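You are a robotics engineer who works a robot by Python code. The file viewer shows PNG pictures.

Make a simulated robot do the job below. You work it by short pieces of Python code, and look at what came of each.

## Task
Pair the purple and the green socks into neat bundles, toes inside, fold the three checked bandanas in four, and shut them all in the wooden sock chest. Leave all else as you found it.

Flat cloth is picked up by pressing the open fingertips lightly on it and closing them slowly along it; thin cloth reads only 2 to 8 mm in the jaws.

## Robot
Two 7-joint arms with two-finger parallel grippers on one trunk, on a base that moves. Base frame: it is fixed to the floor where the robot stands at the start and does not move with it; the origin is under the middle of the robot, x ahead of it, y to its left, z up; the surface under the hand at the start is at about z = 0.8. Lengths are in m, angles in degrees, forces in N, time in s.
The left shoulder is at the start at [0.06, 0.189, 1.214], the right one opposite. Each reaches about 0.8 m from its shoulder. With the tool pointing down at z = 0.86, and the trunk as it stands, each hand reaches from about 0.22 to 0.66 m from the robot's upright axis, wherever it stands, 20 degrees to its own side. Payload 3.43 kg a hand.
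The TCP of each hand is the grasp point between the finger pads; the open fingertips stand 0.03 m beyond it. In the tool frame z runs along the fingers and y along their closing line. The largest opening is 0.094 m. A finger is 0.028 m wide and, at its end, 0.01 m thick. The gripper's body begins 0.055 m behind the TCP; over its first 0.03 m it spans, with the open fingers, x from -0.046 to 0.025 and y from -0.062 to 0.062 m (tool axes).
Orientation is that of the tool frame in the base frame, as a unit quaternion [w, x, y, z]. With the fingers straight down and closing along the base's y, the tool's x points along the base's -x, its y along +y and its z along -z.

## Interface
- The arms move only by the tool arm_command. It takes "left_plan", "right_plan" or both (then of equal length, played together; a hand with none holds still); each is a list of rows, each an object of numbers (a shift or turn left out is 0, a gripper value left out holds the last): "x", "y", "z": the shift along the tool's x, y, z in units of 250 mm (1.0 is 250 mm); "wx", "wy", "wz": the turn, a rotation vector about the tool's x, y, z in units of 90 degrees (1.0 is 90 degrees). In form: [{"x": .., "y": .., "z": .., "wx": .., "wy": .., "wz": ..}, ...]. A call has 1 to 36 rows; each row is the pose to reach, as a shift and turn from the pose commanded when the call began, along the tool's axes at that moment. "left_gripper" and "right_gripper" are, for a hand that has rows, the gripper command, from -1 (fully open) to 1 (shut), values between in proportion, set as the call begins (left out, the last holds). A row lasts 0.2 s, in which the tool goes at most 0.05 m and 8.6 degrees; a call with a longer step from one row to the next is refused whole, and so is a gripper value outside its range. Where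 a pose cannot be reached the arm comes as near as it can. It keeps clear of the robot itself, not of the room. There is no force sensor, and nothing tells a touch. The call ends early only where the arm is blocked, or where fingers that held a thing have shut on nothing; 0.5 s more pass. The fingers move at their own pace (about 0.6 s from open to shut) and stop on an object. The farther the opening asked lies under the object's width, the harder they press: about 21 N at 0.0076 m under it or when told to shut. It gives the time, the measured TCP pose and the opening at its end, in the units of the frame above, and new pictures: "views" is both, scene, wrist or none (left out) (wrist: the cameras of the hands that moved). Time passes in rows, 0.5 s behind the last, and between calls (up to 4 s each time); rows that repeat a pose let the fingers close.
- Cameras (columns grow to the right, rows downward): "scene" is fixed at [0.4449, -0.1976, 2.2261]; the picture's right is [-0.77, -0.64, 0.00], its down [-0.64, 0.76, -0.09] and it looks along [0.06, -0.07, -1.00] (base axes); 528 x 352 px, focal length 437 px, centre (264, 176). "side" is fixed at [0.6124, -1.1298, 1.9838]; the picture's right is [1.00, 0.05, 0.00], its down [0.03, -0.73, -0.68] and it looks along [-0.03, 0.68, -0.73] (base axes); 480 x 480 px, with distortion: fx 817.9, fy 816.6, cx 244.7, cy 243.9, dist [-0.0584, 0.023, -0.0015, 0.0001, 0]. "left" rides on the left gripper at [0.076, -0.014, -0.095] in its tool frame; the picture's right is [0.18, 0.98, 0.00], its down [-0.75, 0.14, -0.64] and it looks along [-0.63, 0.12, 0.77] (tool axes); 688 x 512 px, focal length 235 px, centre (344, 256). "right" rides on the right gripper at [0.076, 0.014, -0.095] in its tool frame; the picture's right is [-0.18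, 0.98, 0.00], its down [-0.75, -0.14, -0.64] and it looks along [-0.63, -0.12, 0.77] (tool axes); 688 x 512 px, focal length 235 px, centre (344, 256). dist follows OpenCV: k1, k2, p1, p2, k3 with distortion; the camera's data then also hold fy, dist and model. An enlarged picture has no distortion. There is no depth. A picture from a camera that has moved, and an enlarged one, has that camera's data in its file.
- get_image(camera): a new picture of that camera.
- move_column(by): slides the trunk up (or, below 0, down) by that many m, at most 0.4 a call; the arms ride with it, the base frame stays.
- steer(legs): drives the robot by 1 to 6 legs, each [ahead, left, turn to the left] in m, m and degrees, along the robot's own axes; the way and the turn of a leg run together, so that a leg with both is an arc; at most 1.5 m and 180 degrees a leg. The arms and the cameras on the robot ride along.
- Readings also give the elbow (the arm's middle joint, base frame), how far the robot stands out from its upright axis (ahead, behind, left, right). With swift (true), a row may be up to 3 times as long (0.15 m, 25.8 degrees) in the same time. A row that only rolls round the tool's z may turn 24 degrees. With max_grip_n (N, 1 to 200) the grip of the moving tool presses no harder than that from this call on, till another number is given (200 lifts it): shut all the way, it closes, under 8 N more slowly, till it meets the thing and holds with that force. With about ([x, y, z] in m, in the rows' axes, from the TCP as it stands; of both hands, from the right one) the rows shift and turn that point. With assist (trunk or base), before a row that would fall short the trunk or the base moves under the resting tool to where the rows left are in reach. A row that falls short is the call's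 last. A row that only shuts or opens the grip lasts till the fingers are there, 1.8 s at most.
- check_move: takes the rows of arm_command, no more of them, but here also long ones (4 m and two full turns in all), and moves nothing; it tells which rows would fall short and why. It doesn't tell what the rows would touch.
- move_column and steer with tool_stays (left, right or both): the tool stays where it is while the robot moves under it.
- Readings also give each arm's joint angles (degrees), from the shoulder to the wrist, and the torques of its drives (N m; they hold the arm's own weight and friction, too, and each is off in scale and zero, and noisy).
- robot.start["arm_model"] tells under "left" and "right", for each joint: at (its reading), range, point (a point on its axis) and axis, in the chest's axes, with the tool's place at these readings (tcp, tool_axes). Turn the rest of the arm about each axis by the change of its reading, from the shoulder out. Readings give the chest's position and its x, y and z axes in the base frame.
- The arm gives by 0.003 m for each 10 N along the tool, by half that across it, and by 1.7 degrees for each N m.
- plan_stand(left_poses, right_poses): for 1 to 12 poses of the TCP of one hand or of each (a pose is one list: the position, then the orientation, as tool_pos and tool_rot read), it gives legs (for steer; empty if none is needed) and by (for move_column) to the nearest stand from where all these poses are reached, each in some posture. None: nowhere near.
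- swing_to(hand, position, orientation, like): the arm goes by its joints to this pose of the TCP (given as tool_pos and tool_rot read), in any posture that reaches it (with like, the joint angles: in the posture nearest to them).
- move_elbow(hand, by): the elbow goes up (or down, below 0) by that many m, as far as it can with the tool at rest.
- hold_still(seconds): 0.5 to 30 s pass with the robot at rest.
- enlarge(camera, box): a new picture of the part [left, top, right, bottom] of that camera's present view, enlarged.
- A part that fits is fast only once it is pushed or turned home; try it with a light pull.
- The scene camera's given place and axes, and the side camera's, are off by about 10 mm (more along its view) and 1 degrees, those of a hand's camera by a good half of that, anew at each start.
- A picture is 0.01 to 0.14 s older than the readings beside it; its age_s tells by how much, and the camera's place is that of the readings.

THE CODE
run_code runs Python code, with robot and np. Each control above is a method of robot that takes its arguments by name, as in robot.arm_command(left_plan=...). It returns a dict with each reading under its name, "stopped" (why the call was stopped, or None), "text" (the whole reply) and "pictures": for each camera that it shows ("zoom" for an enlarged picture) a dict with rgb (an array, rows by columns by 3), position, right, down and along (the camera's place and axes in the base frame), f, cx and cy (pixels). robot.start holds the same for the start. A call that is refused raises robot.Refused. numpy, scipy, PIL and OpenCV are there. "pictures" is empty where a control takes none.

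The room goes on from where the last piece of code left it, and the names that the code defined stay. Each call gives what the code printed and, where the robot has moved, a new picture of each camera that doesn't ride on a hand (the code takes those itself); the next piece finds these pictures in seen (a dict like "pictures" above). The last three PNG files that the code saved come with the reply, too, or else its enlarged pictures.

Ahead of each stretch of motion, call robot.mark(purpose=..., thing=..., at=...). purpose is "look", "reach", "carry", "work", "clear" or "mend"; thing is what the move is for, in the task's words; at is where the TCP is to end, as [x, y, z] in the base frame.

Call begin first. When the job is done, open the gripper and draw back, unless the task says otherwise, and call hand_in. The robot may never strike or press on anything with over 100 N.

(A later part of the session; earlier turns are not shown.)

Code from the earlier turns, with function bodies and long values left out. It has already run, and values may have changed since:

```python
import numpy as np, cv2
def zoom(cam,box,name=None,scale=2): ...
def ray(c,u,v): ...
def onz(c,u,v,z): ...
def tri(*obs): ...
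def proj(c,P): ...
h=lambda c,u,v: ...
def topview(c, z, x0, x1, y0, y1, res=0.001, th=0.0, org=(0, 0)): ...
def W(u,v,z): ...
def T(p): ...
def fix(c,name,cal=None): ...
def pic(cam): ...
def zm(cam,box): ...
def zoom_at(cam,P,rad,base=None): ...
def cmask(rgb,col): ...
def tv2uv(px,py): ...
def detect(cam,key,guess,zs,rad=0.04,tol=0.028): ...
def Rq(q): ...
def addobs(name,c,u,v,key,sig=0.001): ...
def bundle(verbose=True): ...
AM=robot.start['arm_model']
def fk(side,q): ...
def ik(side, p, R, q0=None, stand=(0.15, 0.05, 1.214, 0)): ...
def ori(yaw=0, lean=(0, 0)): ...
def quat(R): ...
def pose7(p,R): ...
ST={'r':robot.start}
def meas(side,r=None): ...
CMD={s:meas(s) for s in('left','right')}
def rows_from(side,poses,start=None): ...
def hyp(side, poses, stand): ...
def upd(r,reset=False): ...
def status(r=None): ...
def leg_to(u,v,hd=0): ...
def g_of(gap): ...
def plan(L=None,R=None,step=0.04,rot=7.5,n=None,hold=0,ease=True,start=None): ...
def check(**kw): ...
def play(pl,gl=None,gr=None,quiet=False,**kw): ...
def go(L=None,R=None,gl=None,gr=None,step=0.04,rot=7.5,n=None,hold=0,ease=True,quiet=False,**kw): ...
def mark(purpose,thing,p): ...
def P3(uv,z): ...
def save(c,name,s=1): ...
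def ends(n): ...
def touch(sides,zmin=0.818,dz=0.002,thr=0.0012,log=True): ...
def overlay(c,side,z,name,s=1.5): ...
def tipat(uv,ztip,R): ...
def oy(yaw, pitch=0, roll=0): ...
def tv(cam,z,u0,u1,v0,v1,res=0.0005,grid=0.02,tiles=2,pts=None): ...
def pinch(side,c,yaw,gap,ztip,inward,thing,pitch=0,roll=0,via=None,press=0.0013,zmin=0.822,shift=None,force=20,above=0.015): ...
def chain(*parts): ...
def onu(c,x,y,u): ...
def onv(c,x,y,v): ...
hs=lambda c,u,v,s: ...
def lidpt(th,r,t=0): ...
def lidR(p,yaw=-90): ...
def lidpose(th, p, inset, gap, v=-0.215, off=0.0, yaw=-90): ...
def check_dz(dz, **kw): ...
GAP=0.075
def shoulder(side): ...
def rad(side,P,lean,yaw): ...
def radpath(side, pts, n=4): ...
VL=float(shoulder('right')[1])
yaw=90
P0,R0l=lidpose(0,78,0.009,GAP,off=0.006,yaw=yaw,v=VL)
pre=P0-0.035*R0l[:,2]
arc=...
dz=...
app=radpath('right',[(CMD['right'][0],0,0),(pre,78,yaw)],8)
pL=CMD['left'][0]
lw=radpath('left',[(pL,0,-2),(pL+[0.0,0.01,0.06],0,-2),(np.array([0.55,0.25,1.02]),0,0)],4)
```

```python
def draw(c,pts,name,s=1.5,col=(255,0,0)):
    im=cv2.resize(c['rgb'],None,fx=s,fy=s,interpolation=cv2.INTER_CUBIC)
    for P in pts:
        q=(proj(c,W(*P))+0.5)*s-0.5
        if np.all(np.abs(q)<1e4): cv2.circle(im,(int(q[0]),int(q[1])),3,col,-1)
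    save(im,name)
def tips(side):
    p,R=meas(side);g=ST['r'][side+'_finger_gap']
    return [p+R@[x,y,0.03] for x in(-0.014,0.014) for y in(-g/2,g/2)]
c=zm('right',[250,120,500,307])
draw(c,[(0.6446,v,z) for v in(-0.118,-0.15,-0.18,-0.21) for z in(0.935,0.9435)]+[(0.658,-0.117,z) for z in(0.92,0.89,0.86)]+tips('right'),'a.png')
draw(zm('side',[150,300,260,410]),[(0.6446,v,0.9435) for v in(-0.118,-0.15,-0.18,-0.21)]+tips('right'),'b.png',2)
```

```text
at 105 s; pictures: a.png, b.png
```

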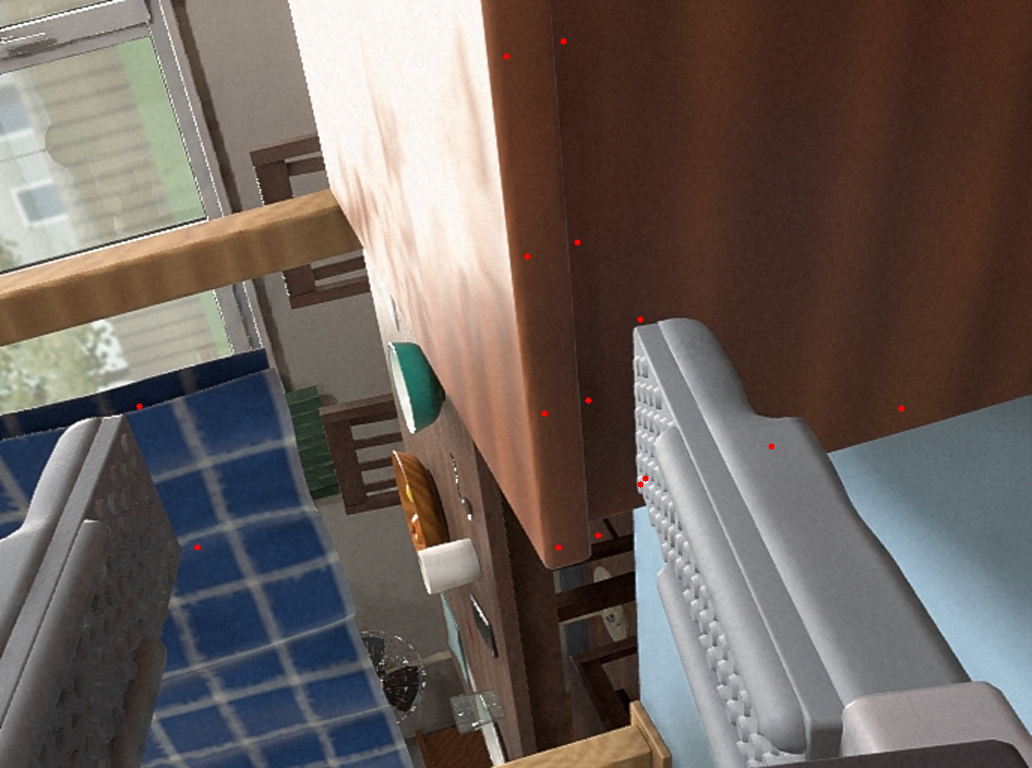

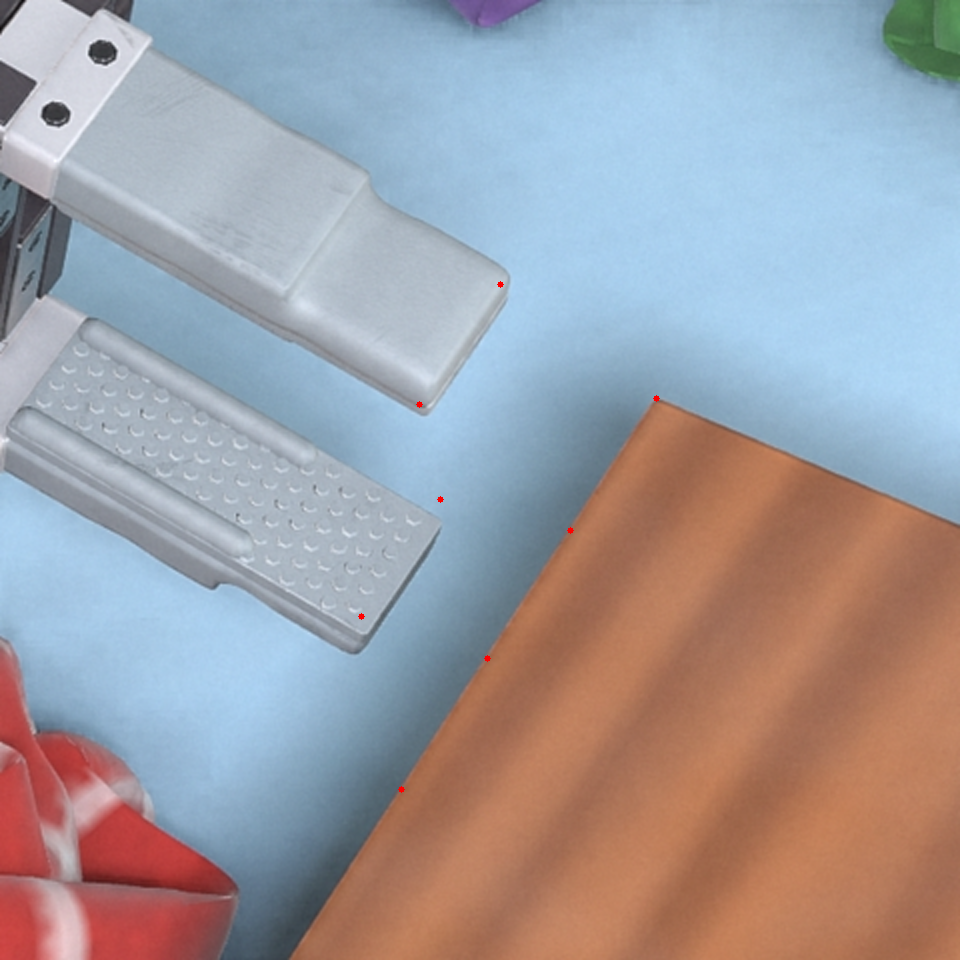

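```python
mark('work','sock chest lid',arc[2][0])
way=[lidpose(0,78,0.009,GAP,off=0.0,yaw=90,v=VL),lidpose(4,77,0.009,GAP,yaw=90,v=VL),lidpose(10,75,0.012,GAP,yaw=90,v=VL),lidpose(20,72,0.025,GAP,yaw=90,v=VL)]
r=play(chain(dict(R=[(P0,R0l)],step=0.015),dict(R=way,step=0.015)))
print(r['right_joint torques'])
save(pic('right'),'a.png',1.5)
```

```text
left pos [0.5495 0.2506 1.0199] err mm [-0.5  0.6 -0.1] deg [ 0.1  0.  -0.1] gap 0.0566 q [6.8, 37.8, -13.0, 136.6, -0.4, 18.5, -6.5]
right pos [ 0.6652 -0.1645  1.0625] err mm [-1.8  0.8 -0.9] deg [0.1 0.1 0.1] gap 0.0759 q [0.1, 10.8, 58.2, 109.3, -0.1, -70.2, -89.9]
t 107.0 stand [0.1778 0.0237] 0.2 chest z 1.2154 stopped None
[0.66, -11.61, -9.83, -3.05, -0.02, -1.94, -0.09]
at 107 s; pictures: scene, side, a.png
```

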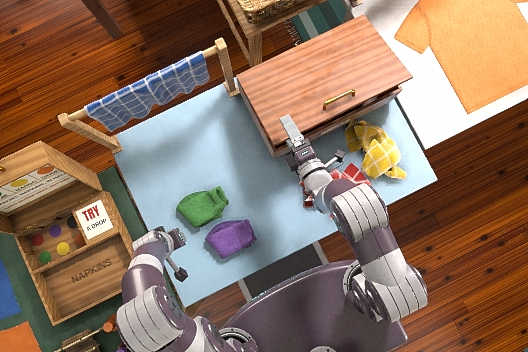

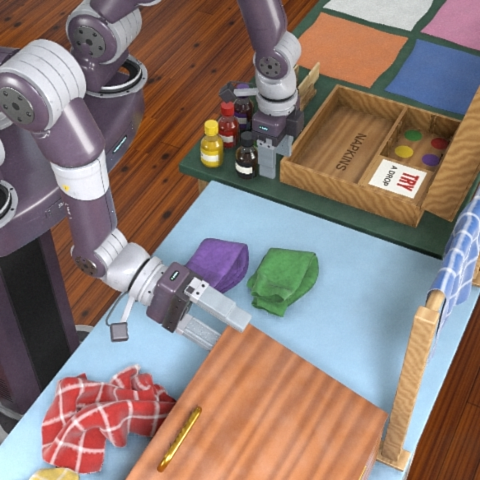

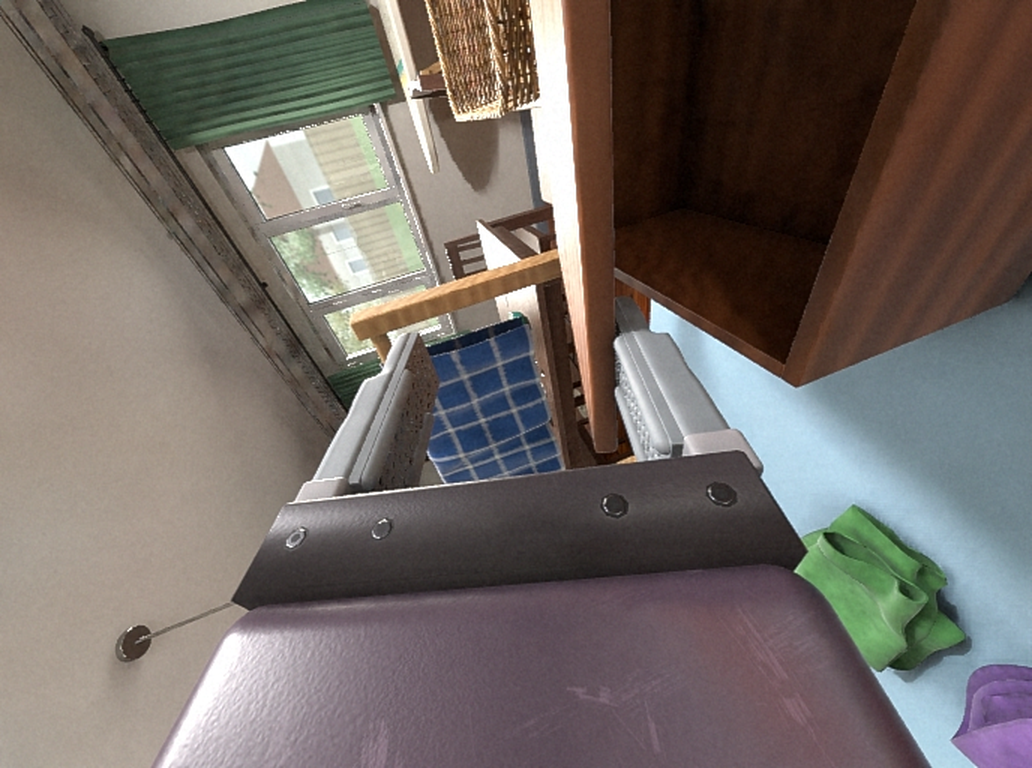

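```python
way=[lidpose(th,p,ins,GAP,yaw=90,v=VL) for th,p,ins in [(32,68,0.036),(45,64,0.045),(58,61,0.053),(70,58,0.06),(80,57,0.064),(89,56,0.066)]]
mark('work','sock chest lid',way[-1][0])
r=go(R=way,step=0.028)
print(r['right_joint torques'])
save(pic('right'),'a.png',1.5);save(zm('side',[240,160,480,480]),'b.png',2)
```

```text
left pos [0.5493 0.2503 1.02  ] err mm [-0.7  0.3  0. ] deg [ 0.1  0.  -0.1] gap 0.0566 q [6.7, 37.6, -12.9, 136.8, -0.4, 18.4, -6.4]
right pos [ 0.9037 -0.1647  1.1869] err mm [-1.3  0.6  0.1] deg [-0.1 -0.1 -0.1] gap 0.0753 q [0.1, 36.6, 17.7, 65.8, 0.2, 3.8, -90.3]
t 110.0 stand [0.1778 0.0237] 0.2 chest z 1.2154 stopped None
[0.51, -16.83, -11.57, -5.5, -0.14, -1.17, -0.08]
at 110 s; pictures: scene, side, a.png, b.png
```

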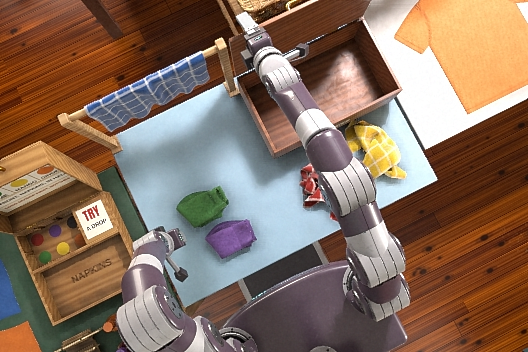

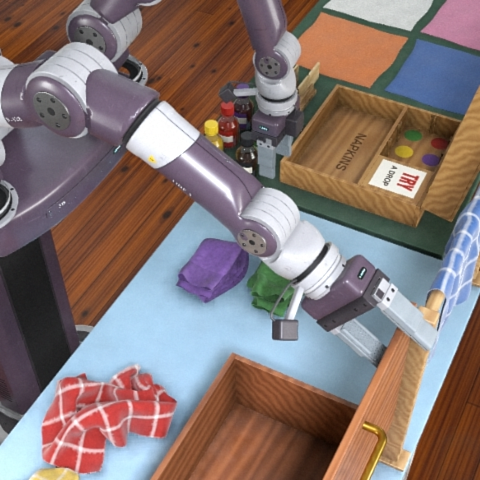

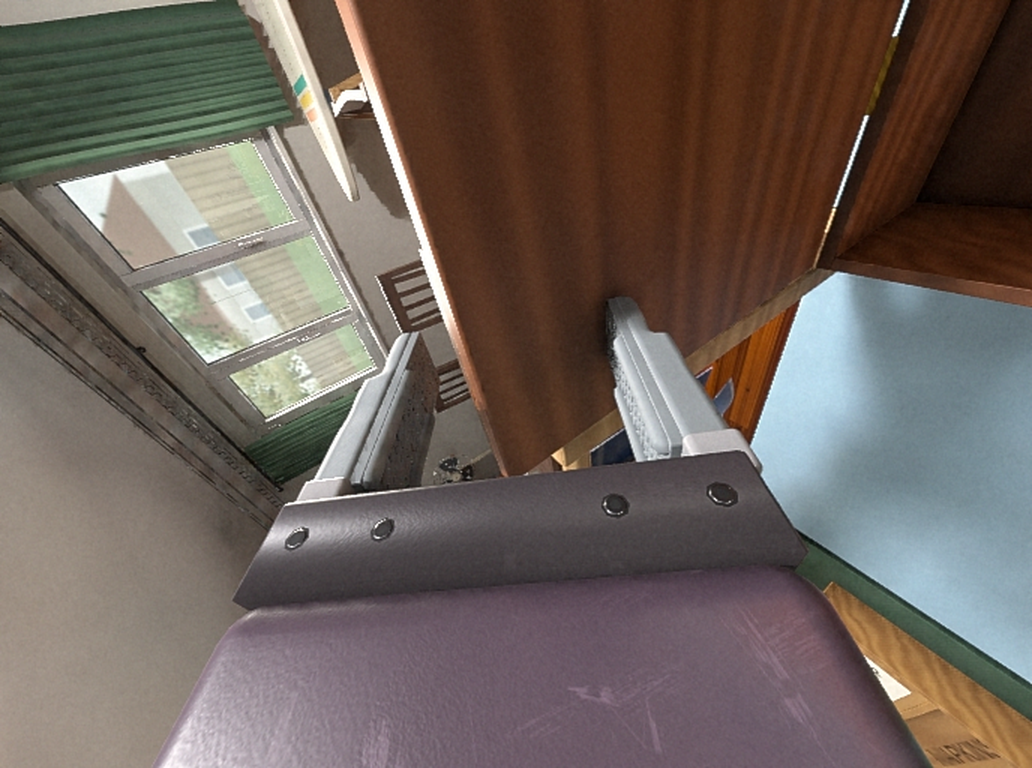

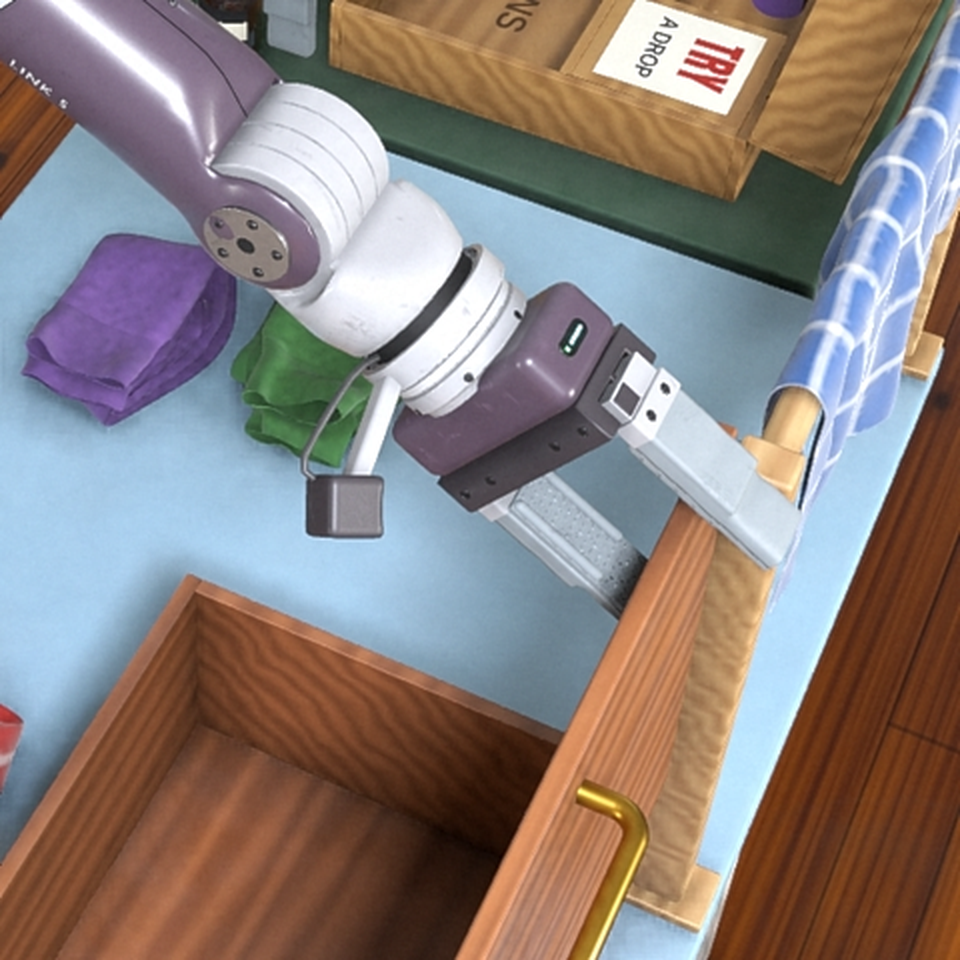

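```python
def lid_angle():
    # top-right corner of the lid is not always in view: use the hand camera's view of the upper edge
    pass
way=[lidpose(95,55,0.066,GAP,yaw=90,v=VL)]
mark('work','sock chest lid',way[-1][0])
r=go(R=way,step=0.008)
print(r['right_joint torques'])
save(zm('right',[220,150,520,375]),'a.png',1.5);save(zm('side',[330,240,480,480]),'b.png',2)
```

```text
left pos [0.5495 0.2503 1.02  ] err mm [-0.5  0.3  0. ] deg [ 0.1  0.  -0.1] gap 0.0566 q [6.7, 37.6, -12.9, 136.8, -0.4, 18.4, -6.4]
right pos [ 0.9259 -0.1648  1.1865] err mm [-1.2  0.5  0.3] deg [-0.3 -0.2 -0. ] gap 0.0753 q [0.1, 42.9, 13.9, 58.6, -0.8, 9.3, -89.4]
t 111.3 stand [0.1778 0.0237] 0.2 chest z 1.2155 stopped None
[0.64, -18.33, -11.82, -5.82, -0.15, -1.12, -0.11]
at 111 s; pictures: scene, side, a.png, b.png
```

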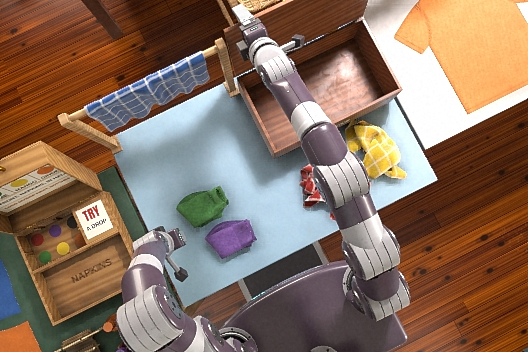

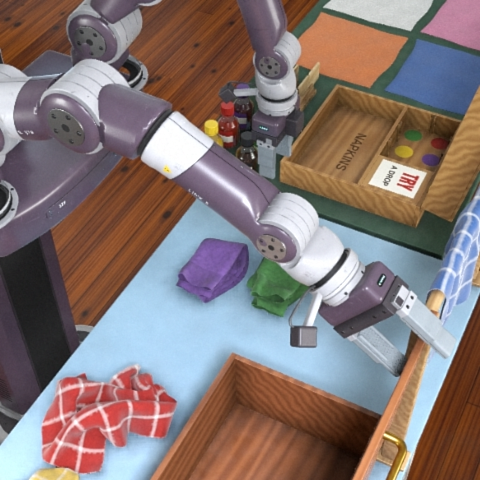

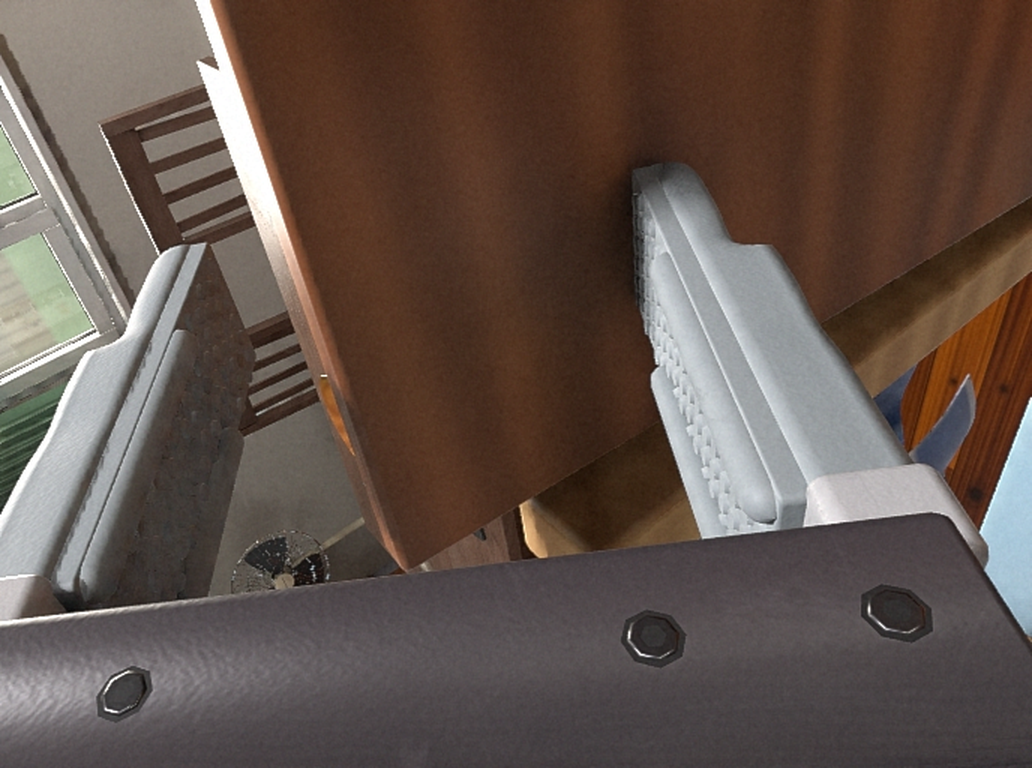

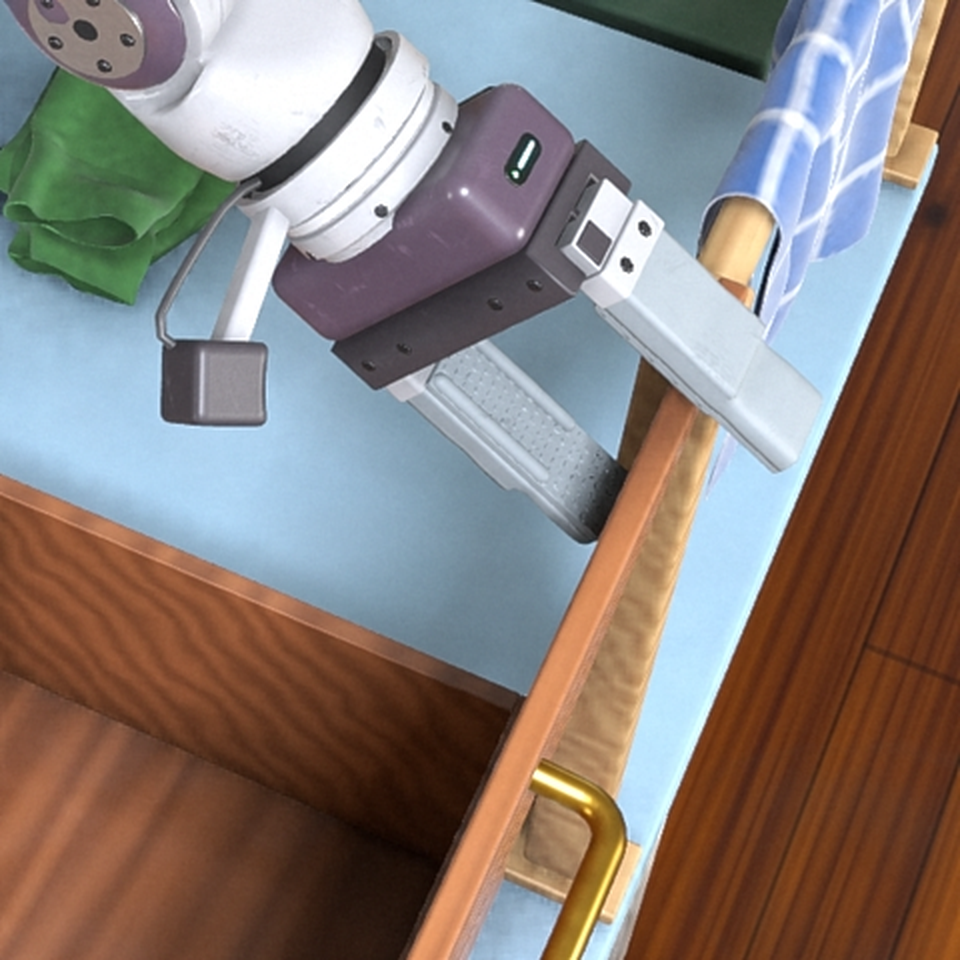

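```python
p0,Rr=CMD['right']
mark('clear','sock chest lid',p0-0.07*Rr[:,2])
r=go(R=[(p0-0.07*Rr[:,2],Rr)],step=0.025)
save(zm('side',[330,240,480,480]),'b.png',1.5)
save(tv('scene',0.82,0.38,0.72,-0.02,0.28,0.0004),'a.png')
```

```text
left pos [0.5496 0.2502 1.0196] err mm [-0.4  0.2 -0.4] deg [ 0.1  0.  -0.1] gap 0.0566 q [6.7, 37.7, -12.9, 136.7, -0.4, 18.5, -6.4]
right pos [ 0.8692 -0.1643  1.2261] err mm [-0.6  1.  -0.3] deg [-0.1  0.   0.2] gap 0.0753 q [0.0, 26.8, 18.5, 73.3, -0.3, 6.2, -89.9]
t 112.5 stand [0.1778 0.0237] 0.2 chest z 1.2155 stopped None
at 112 s; pictures: scene, side, b.png, a.png
```

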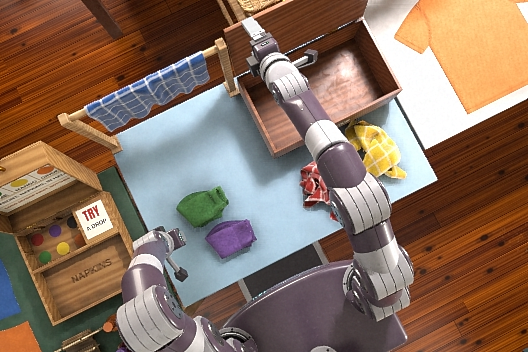

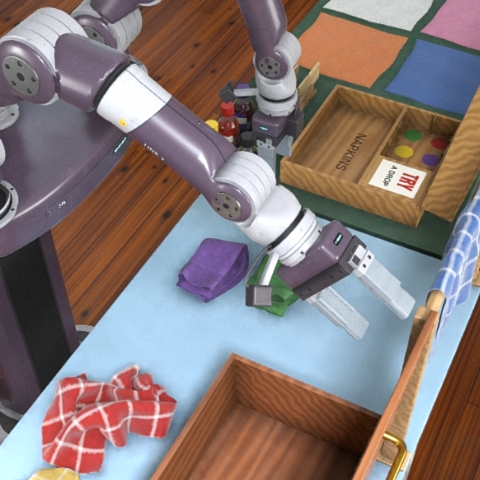

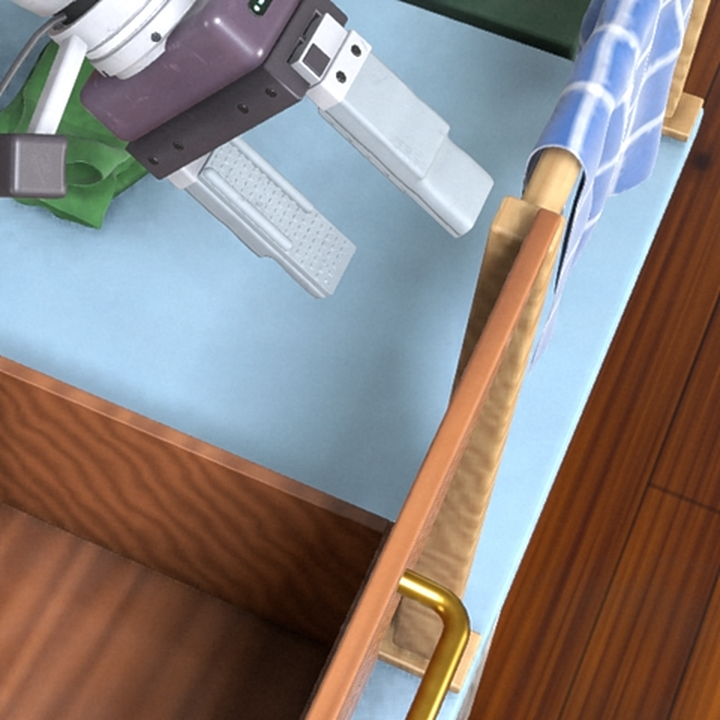

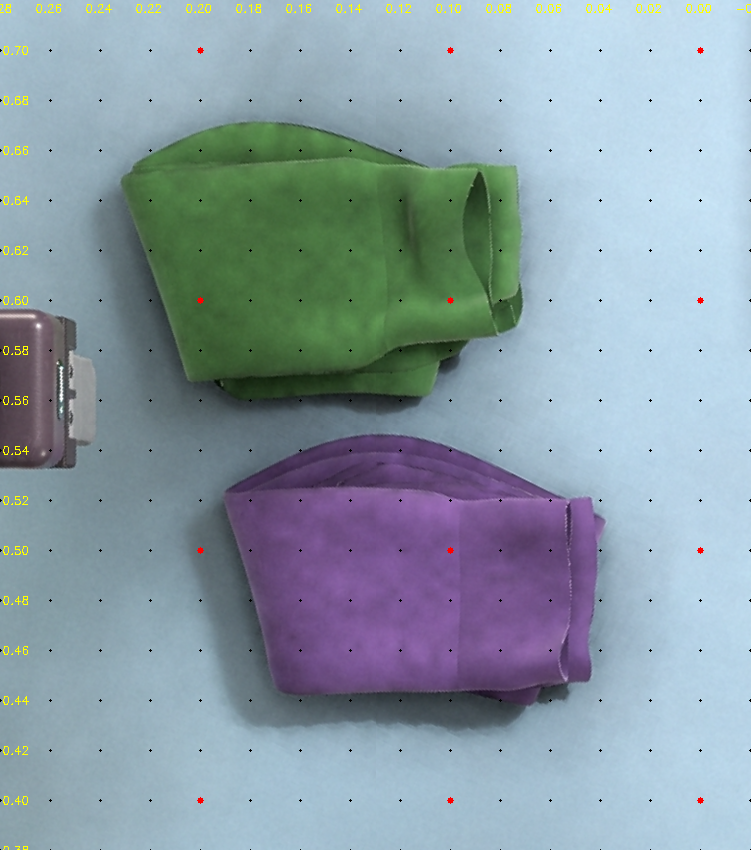

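```python
status()
lg=leg_to(0.192,-0.075);print(lg)
mark('reach','green socks',CMD['right'][0]+[0.014,-0.1,0])
r=robot.steer(legs=[lg]);upd(r,True);status()
print(shoulder('left'),shoulder('right'))
save(tv('scene',0.935,0.62,0.96,-0.58,-0.08,0.0005),'a.png')
save(zm('side',[100,330,420,480]),'b.png',2)
save(pic('right'),'c.png')
```

```text
left pos [0.5496 0.2502 1.0196] err mm [-0.4  0.2 -0.4] deg [ 0.1  0.  -0.1] gap 0.0566 q [6.7, 37.7, -12.9, 136.7, -0.4, 18.5, -6.4]
right pos [ 0.8692 -0.1643  1.2261] err mm [-0.6  1.  -0.3] deg [-0.1  0.   0.2] gap 0.0753 q [0.0, 26.8, 18.5, 73.3, -0.3, 6.2, -89.9]
t 112.5 stand [0.1778 0.0237] 0.2 chest z 1.2155 stopped None
[0.014023277249554227, -0.09869022423446143, -0.2000000000000003]
left pos [0.5642 0.149  1.0199] err mm [0. 0. 0.] deg [0. 0. 0.] gap 0.0566 q [6.7, 37.6, -12.9, 136.8, -0.5, 18.4, -6.4]
right pos [ 0.8811 -0.2673  1.2264] err mm [0. 0. 0.] deg [0. 0. 0.] gap 0.0753 q [0.0, 26.6, 18.6, 73.5, -0.2, 6.2, -89.9]
t 114.3 stand [ 0.1928 -0.0787] 0.0 chest z 1.2153 stopped None
[0.2507 0.1141 1.2155] [ 0.2492 -0.2636  1.2159]
at 114 s; pictures: scene, side, a.png, b.png, c.png
```

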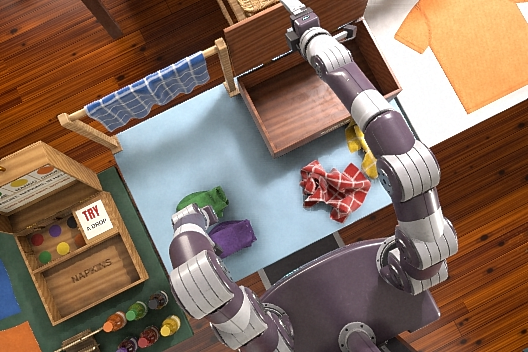

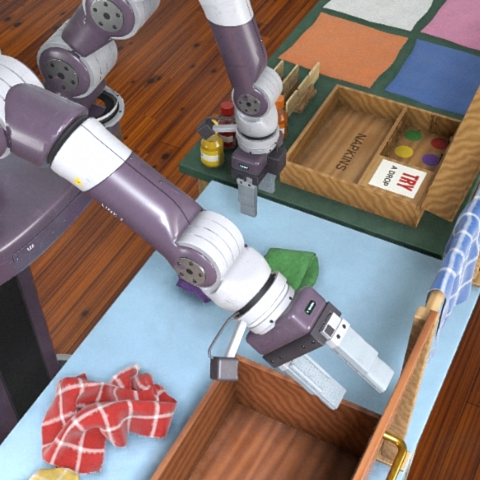

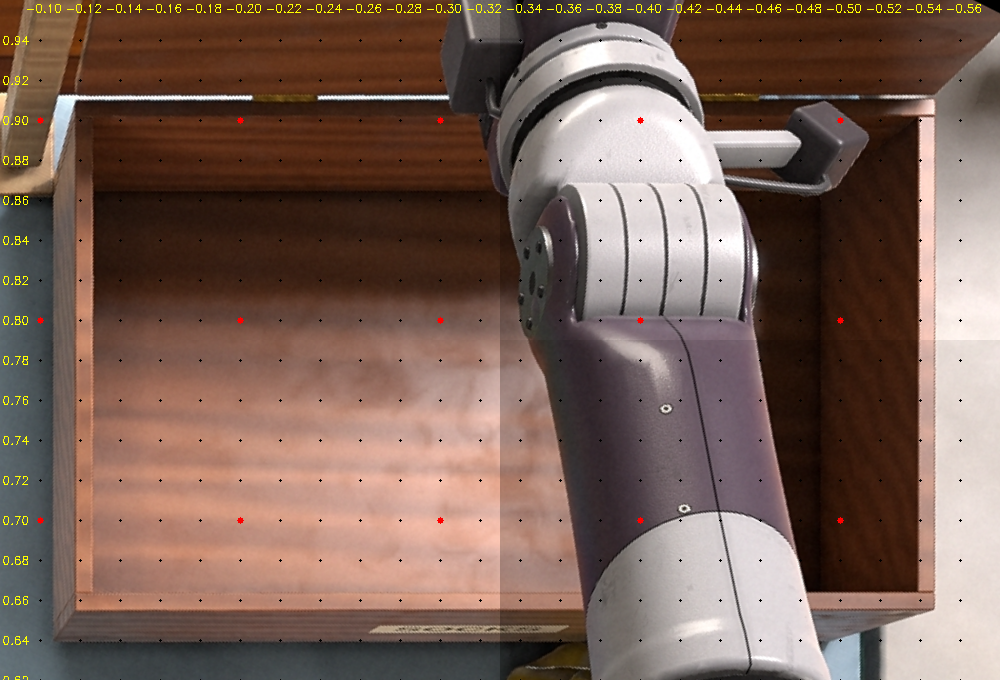

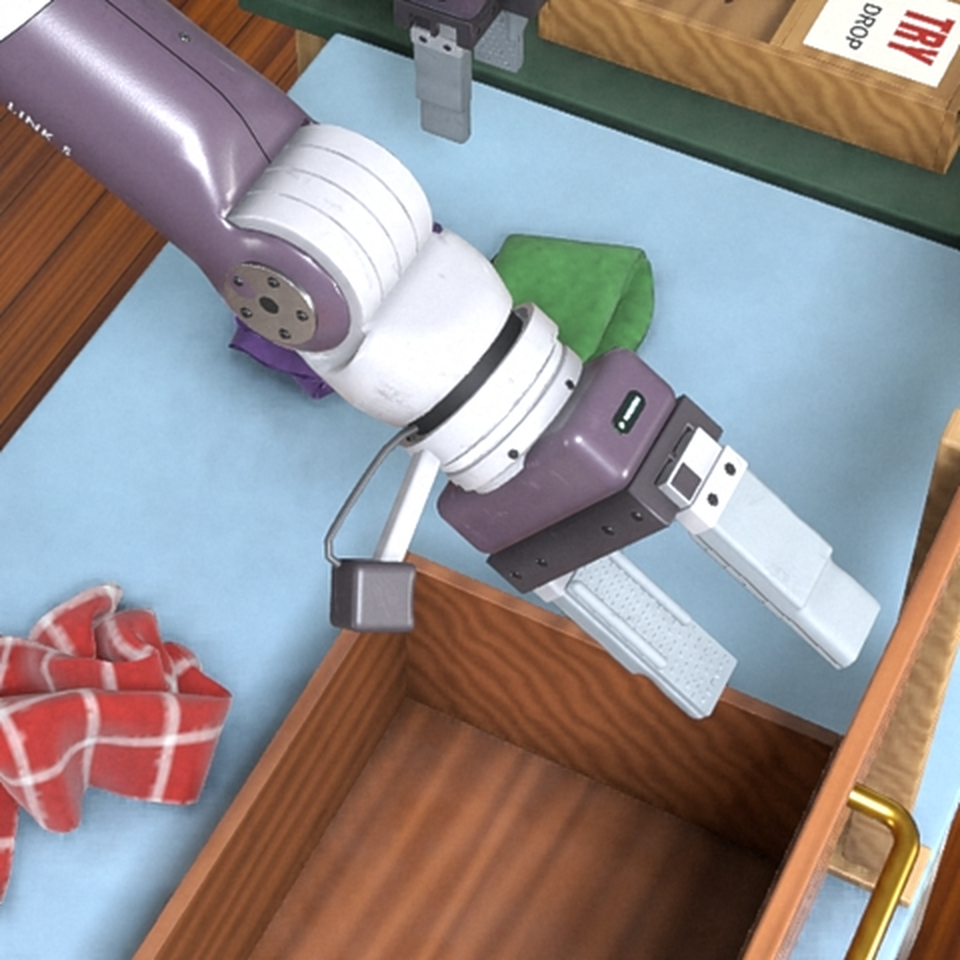

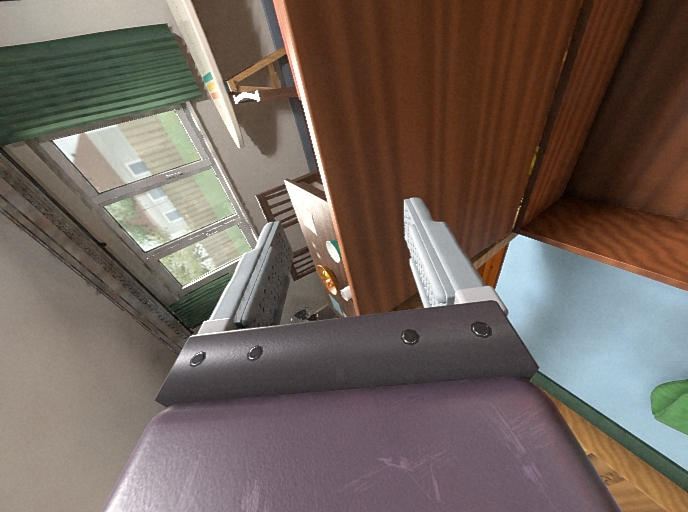

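```python
ZT=0.7975
def scoop_pose(tip_uv,yaw,tilt,gap,clear=0.0,pitch=0):
    # tip_uv: where the lower (-y) finger's pad edge stands; its lowest point is 'clear' over the table
    R=oy(yaw,pitch,tilt);s=1 if tilt>0 else -1
    e=R@[0,-s*gap/2,0.03];low=R@[0,-s*(gap/2+0.0085),0.03]
    return np.array([tip_uv[0]-e[0],tip_uv[1]-e[1],ZT+clear-low[2]]),R
def head(yaw): return np.array([-np.sin(np.radians(yaw)),np.cos(np.radians(yaw))])
gy=-15;gc=np.array([0.610,0.092]);hd=head(gy)
Pa,Ra=scoop_pose(gc-0.03*hd,gy,30,0.06,0.012)
pR=CMD['right'][0]
way=radpath('right',[(pR,55,90),(np.array([0.76,-0.17,1.16]),36,52)],3)+[(np.array([0.64,-0.02,1.02]),ori(15,(17,25))),(Pa+[0,-0.005,0.05],Ra),(Pa,Ra)]
lw=[(CMD['left'][0]+np.array([0.02,0.16,0.05])*k/6,oy(0)) for k in range(1,7)]
if 'every row' in check(L=lw,R=way):
    mark('reach','green socks',Pa)
    r=go(L=lw,R=way,gr=0.06)
    save(pic('right'),'a.png',1.5);save(zm('side',[170,200,340,370]),'b.png',2)
```

```text
22 rows: every row is in reach
left pos [0.5843 0.3085 1.0703] err mm [ 0.2 -0.4  0.4] deg [-0.3 -0.2  0.1] gap 0.0566 q [30.7, 39.1, -16.3, 120.1, 0.5, 36.9, -30.8]
right pos [0.6059 0.0731 0.8548] err mm [ 0.8 -0.5  0.1] deg [-0.2  0.1  0.1] gap 0.0603 q [-36.0, 44.6, 56.6, 53.8, 87.0, 18.5, -32.1]
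t 119.8 stand [ 0.1929 -0.0785] 0.0 chest z 1.2154 stopped None
at 120 s; pictures: scene, side, a.png, b.png
```

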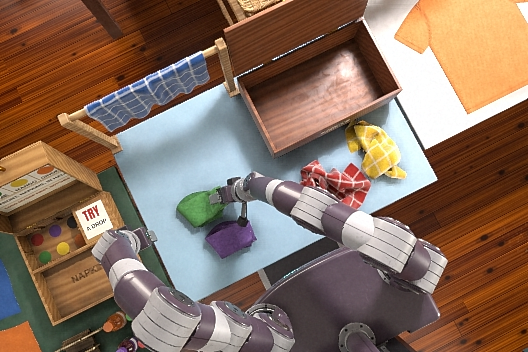

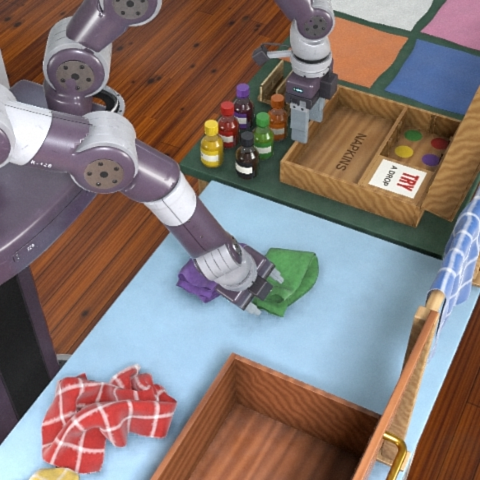

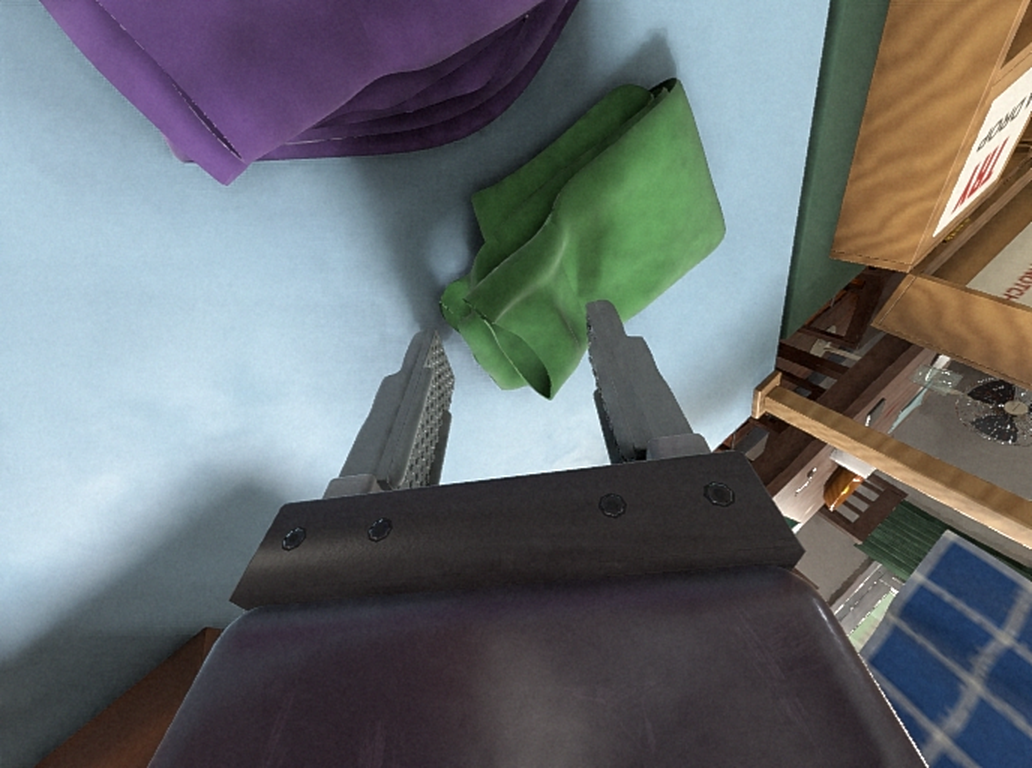

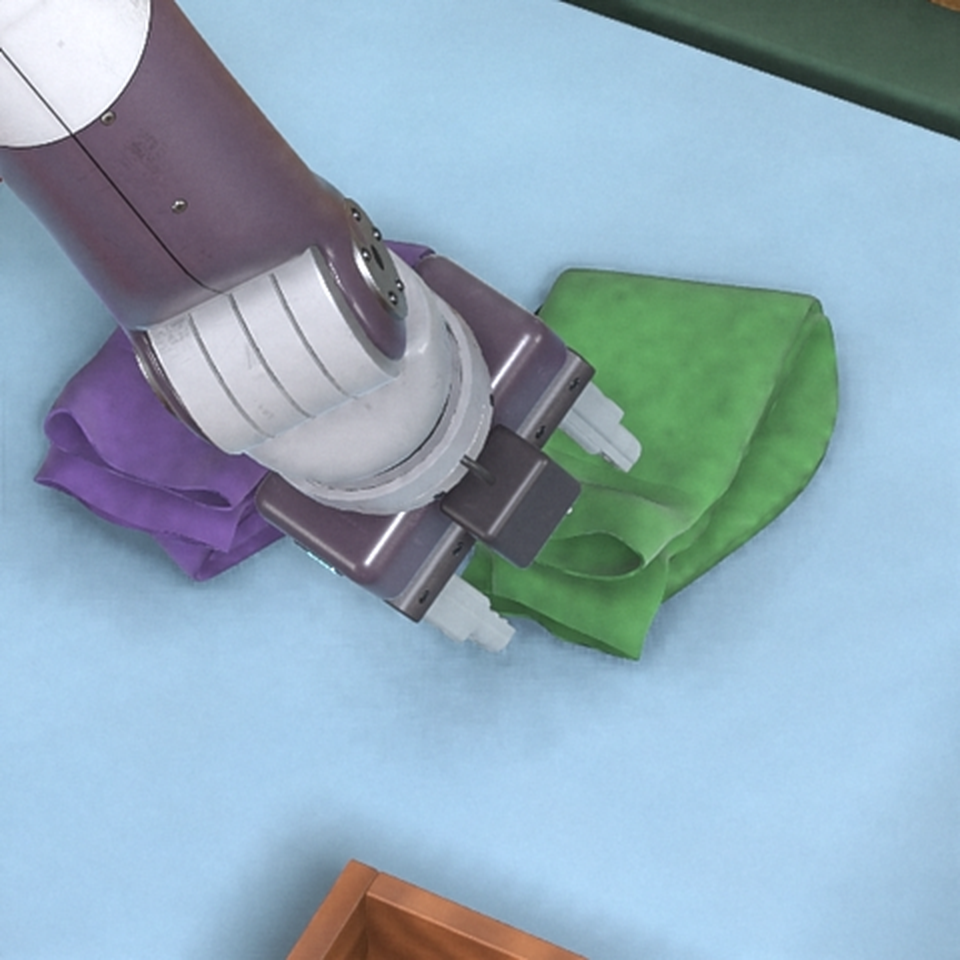

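```python
P1,_=scoop_pose(gc-0.028*hd,gy,30,0.06,0.0)
mark('reach','green socks',scoop_pose(gc,gy,30,0.06,0.0)[0])
r=go(R=[(P1,Ra)],n=2)
e=meas('right')[0][2]-CMD['right'][0][2]
if e<0.0009: touch(['right'],zmin=P1[2]-0.008,dz=0.0018,thr=0.0009)
zc=meas('right')[0][2];print('contact vs model',zc-P1[2])
P2,_=scoop_pose(gc-0.001*hd,gy,30,0.06,0.0);P2[2]=zc-0.0002
r=go(R=[(P2,Ra)],n=3)
save(zm('right',[230,80,520,330]),'a.png',1.5);save(zm('side',[220,230,330,340]),'b.png',1.5)
```

```text
left pos [0.5845 0.3086 1.0698] err mm [ 0.4 -0.3 -0.1] deg [-0.3 -0.2  0.1] gap 0.0566 q [30.7, 39.2, -16.3, 120.1, 0.5, 36.9, -30.7]
right pos [0.6067 0.0748 0.8429] err mm [ 1.1 -0.8  0.2] deg [-0.2  0.2  0. ] gap 0.0602 q [-36.2, 47.3, 56.1, 51.7, 87.2, 18.4, -32.2]
t 120.5 stand [ 0.1929 -0.0785] 0.0 chest z 1.2154 stopped None
right cmd 0.8409 meas 0.8427 err [ 1.2 -0.7  1.8] [-12.84, -7.97, -2.52]
contact vs model -3.076211353314484e-05
STOPPED time: 121.8
left_tool_pos: [0.6602, 0.0395, 1.0696]
left_tool_rot: [0.001, 0.211, 0.978, -0.003]
left_finger_gap: 0.0566
left_joint angles: [30.7, 39.2, -16.3, 120.0, 0.5, 36.9, -30.7]
left_joint torques: [-0.16, -12.06, -6.71, -3.17, 0.15, -0.02, -0.04]
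left_elbow: [0.4678, 0.0199, 1.4709]
right_tool_pos: [0.5905, -0.173, 0.8427]
right_tool_rot: [0.085, 0.325, 0.911, 0.238]
right_finger_gap: 0.0605
right_joint angles: [-37.4, 49.8, 52.0, 52.6, 84.8, 17.6, -28.7]
right_joint torques: [0.69, -15.89, -9.19, -3.81, 0.19, 0.47, -0.14]
right_elbow: [0.38, -0.284, 1.252]
right joints allow a turn about the tool's z of: [230.0, -190.0]
trunk travel left (down, up): [-0.788, 0.202]
robot x, y, heading: [0.1432, -0.1512, -24.4]
stands out: [0.46, 0.26, 0.44, 0.28]
chest position: [0.1439, -0.1465, 1.2154]
chest axes: [[0.9092, -0.4164, -0.0017], [0.4164, 0.9092, -0.0014], [0.0021, 0.0006, 1.0]]
stopped in row 3 (right hand): the arm was blocked; the commanded pose is now the measured one
left pos [0.5849 0.3087 1.0696] err mm [ 0.8 -0.3 -0.3] deg [-0.3 -0.2  0.1] gap 0.0566 q [30.7, 39.2, -16.3, 120.0, 0.5, 36.9, -30.7]
right pos [0.6092 0.0864 0.8427] err mm [ -3.4 -15.3   0.2] deg [-0.7  0.2  0.1] gap 0.0605 q [-37.4, 49.8, 52.0, 52.6, 84.8, 17.6, -28.7]
t 121.8 stand [ 0.1929 -0.0785] 0.0 chest z 1.2154 stopped stopped in row 3 (right hand): the arm was blocked; the commanded pose is now the measured one
at 122 s; pictures: scene, side, a.png, b.png
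```

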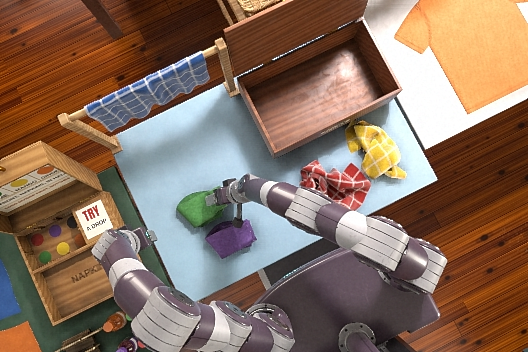

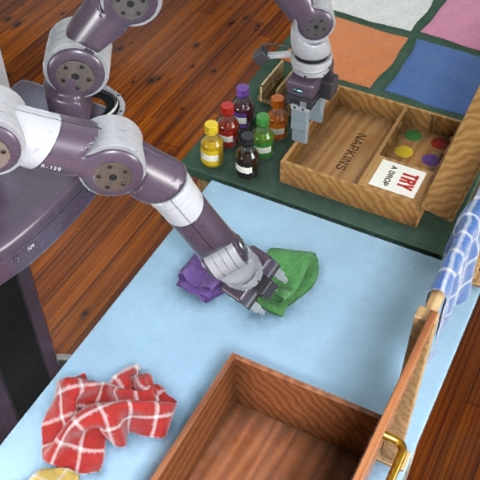

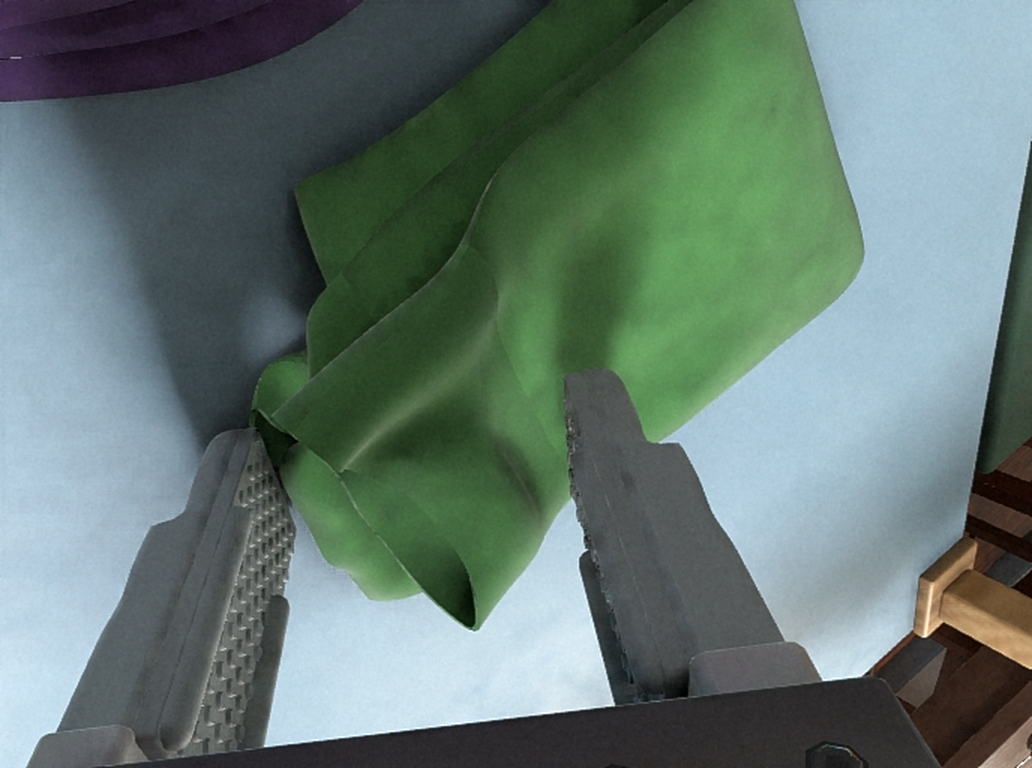

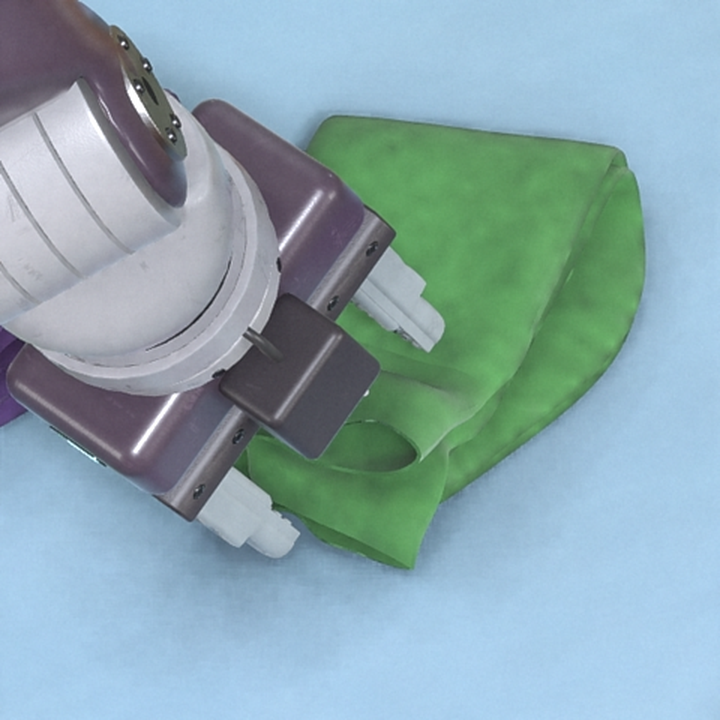

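```python
P2,_=scoop_pose(gc+0.001*hd,gy,30,0.06,0.0015)
p0=CMD['right'][0]
mark('reach','green socks',P2)
r=go(R=[(p0+[0,0,0.002],Ra),(P2,Ra)],step=0.008)
save(zm('right',[230,80,520,330]),'c.png')
if not r['stopped']:
    P3_,_=scoop_pose(gc+0.016*hd,gy,30,0.016,0.0015);print(P3_-P2)
    r=go(R=[(P3_,Ra)],n=3,ease=False,hold=2,gr=0,max_grip_n=15)
save(zm('right',[230,80,520,330]),'a.png',1.5);save(zm('side',[220,230,330,340]),'b.png',1.5)
```

```text
left pos [0.5848 0.3088 1.0697] err mm [-0.1  0.   0.1] deg [0. 0. 0.] gap 0.0566 q [30.6, 39.2, -16.3, 120.1, 0.5, 36.9, -30.7]
right pos [0.6133 0.1036 0.8439] err mm [ 0.2  0.  -0.3] deg [-0.2 -0.   0.1] gap 0.0603 q [-38.8, 52.8, 47.8, 52.3, 83.1, 17.3, -25.5]
t 122.9 stand [ 0.1929 -0.0785] 0.0 chest z 1.2154 stopped None
[-0.001  -0.0039 -0.011 ]
left pos [0.5847 0.3086 1.0698] err mm [-0.2 -0.1  0.2] deg [0. 0. 0.] gap 0.0566 q [30.6, 39.2, -16.3, 120.1, 0.5, 36.9, -30.7]
right pos [0.6124 0.1001 0.8331] err mm [ 0.4  0.5 -0.1] deg [ 0.1  0.2 -0. ] gap 0.0144 q [-38.4, 54.2, 49.4, 49.8, 84.5, 17.8, -27.1]
t 124.4 stand [ 0.1929 -0.0785] 0.0 chest z 1.2154 stopped None
at 125 s; pictures: scene, side, c.png, a.png, b.png
```

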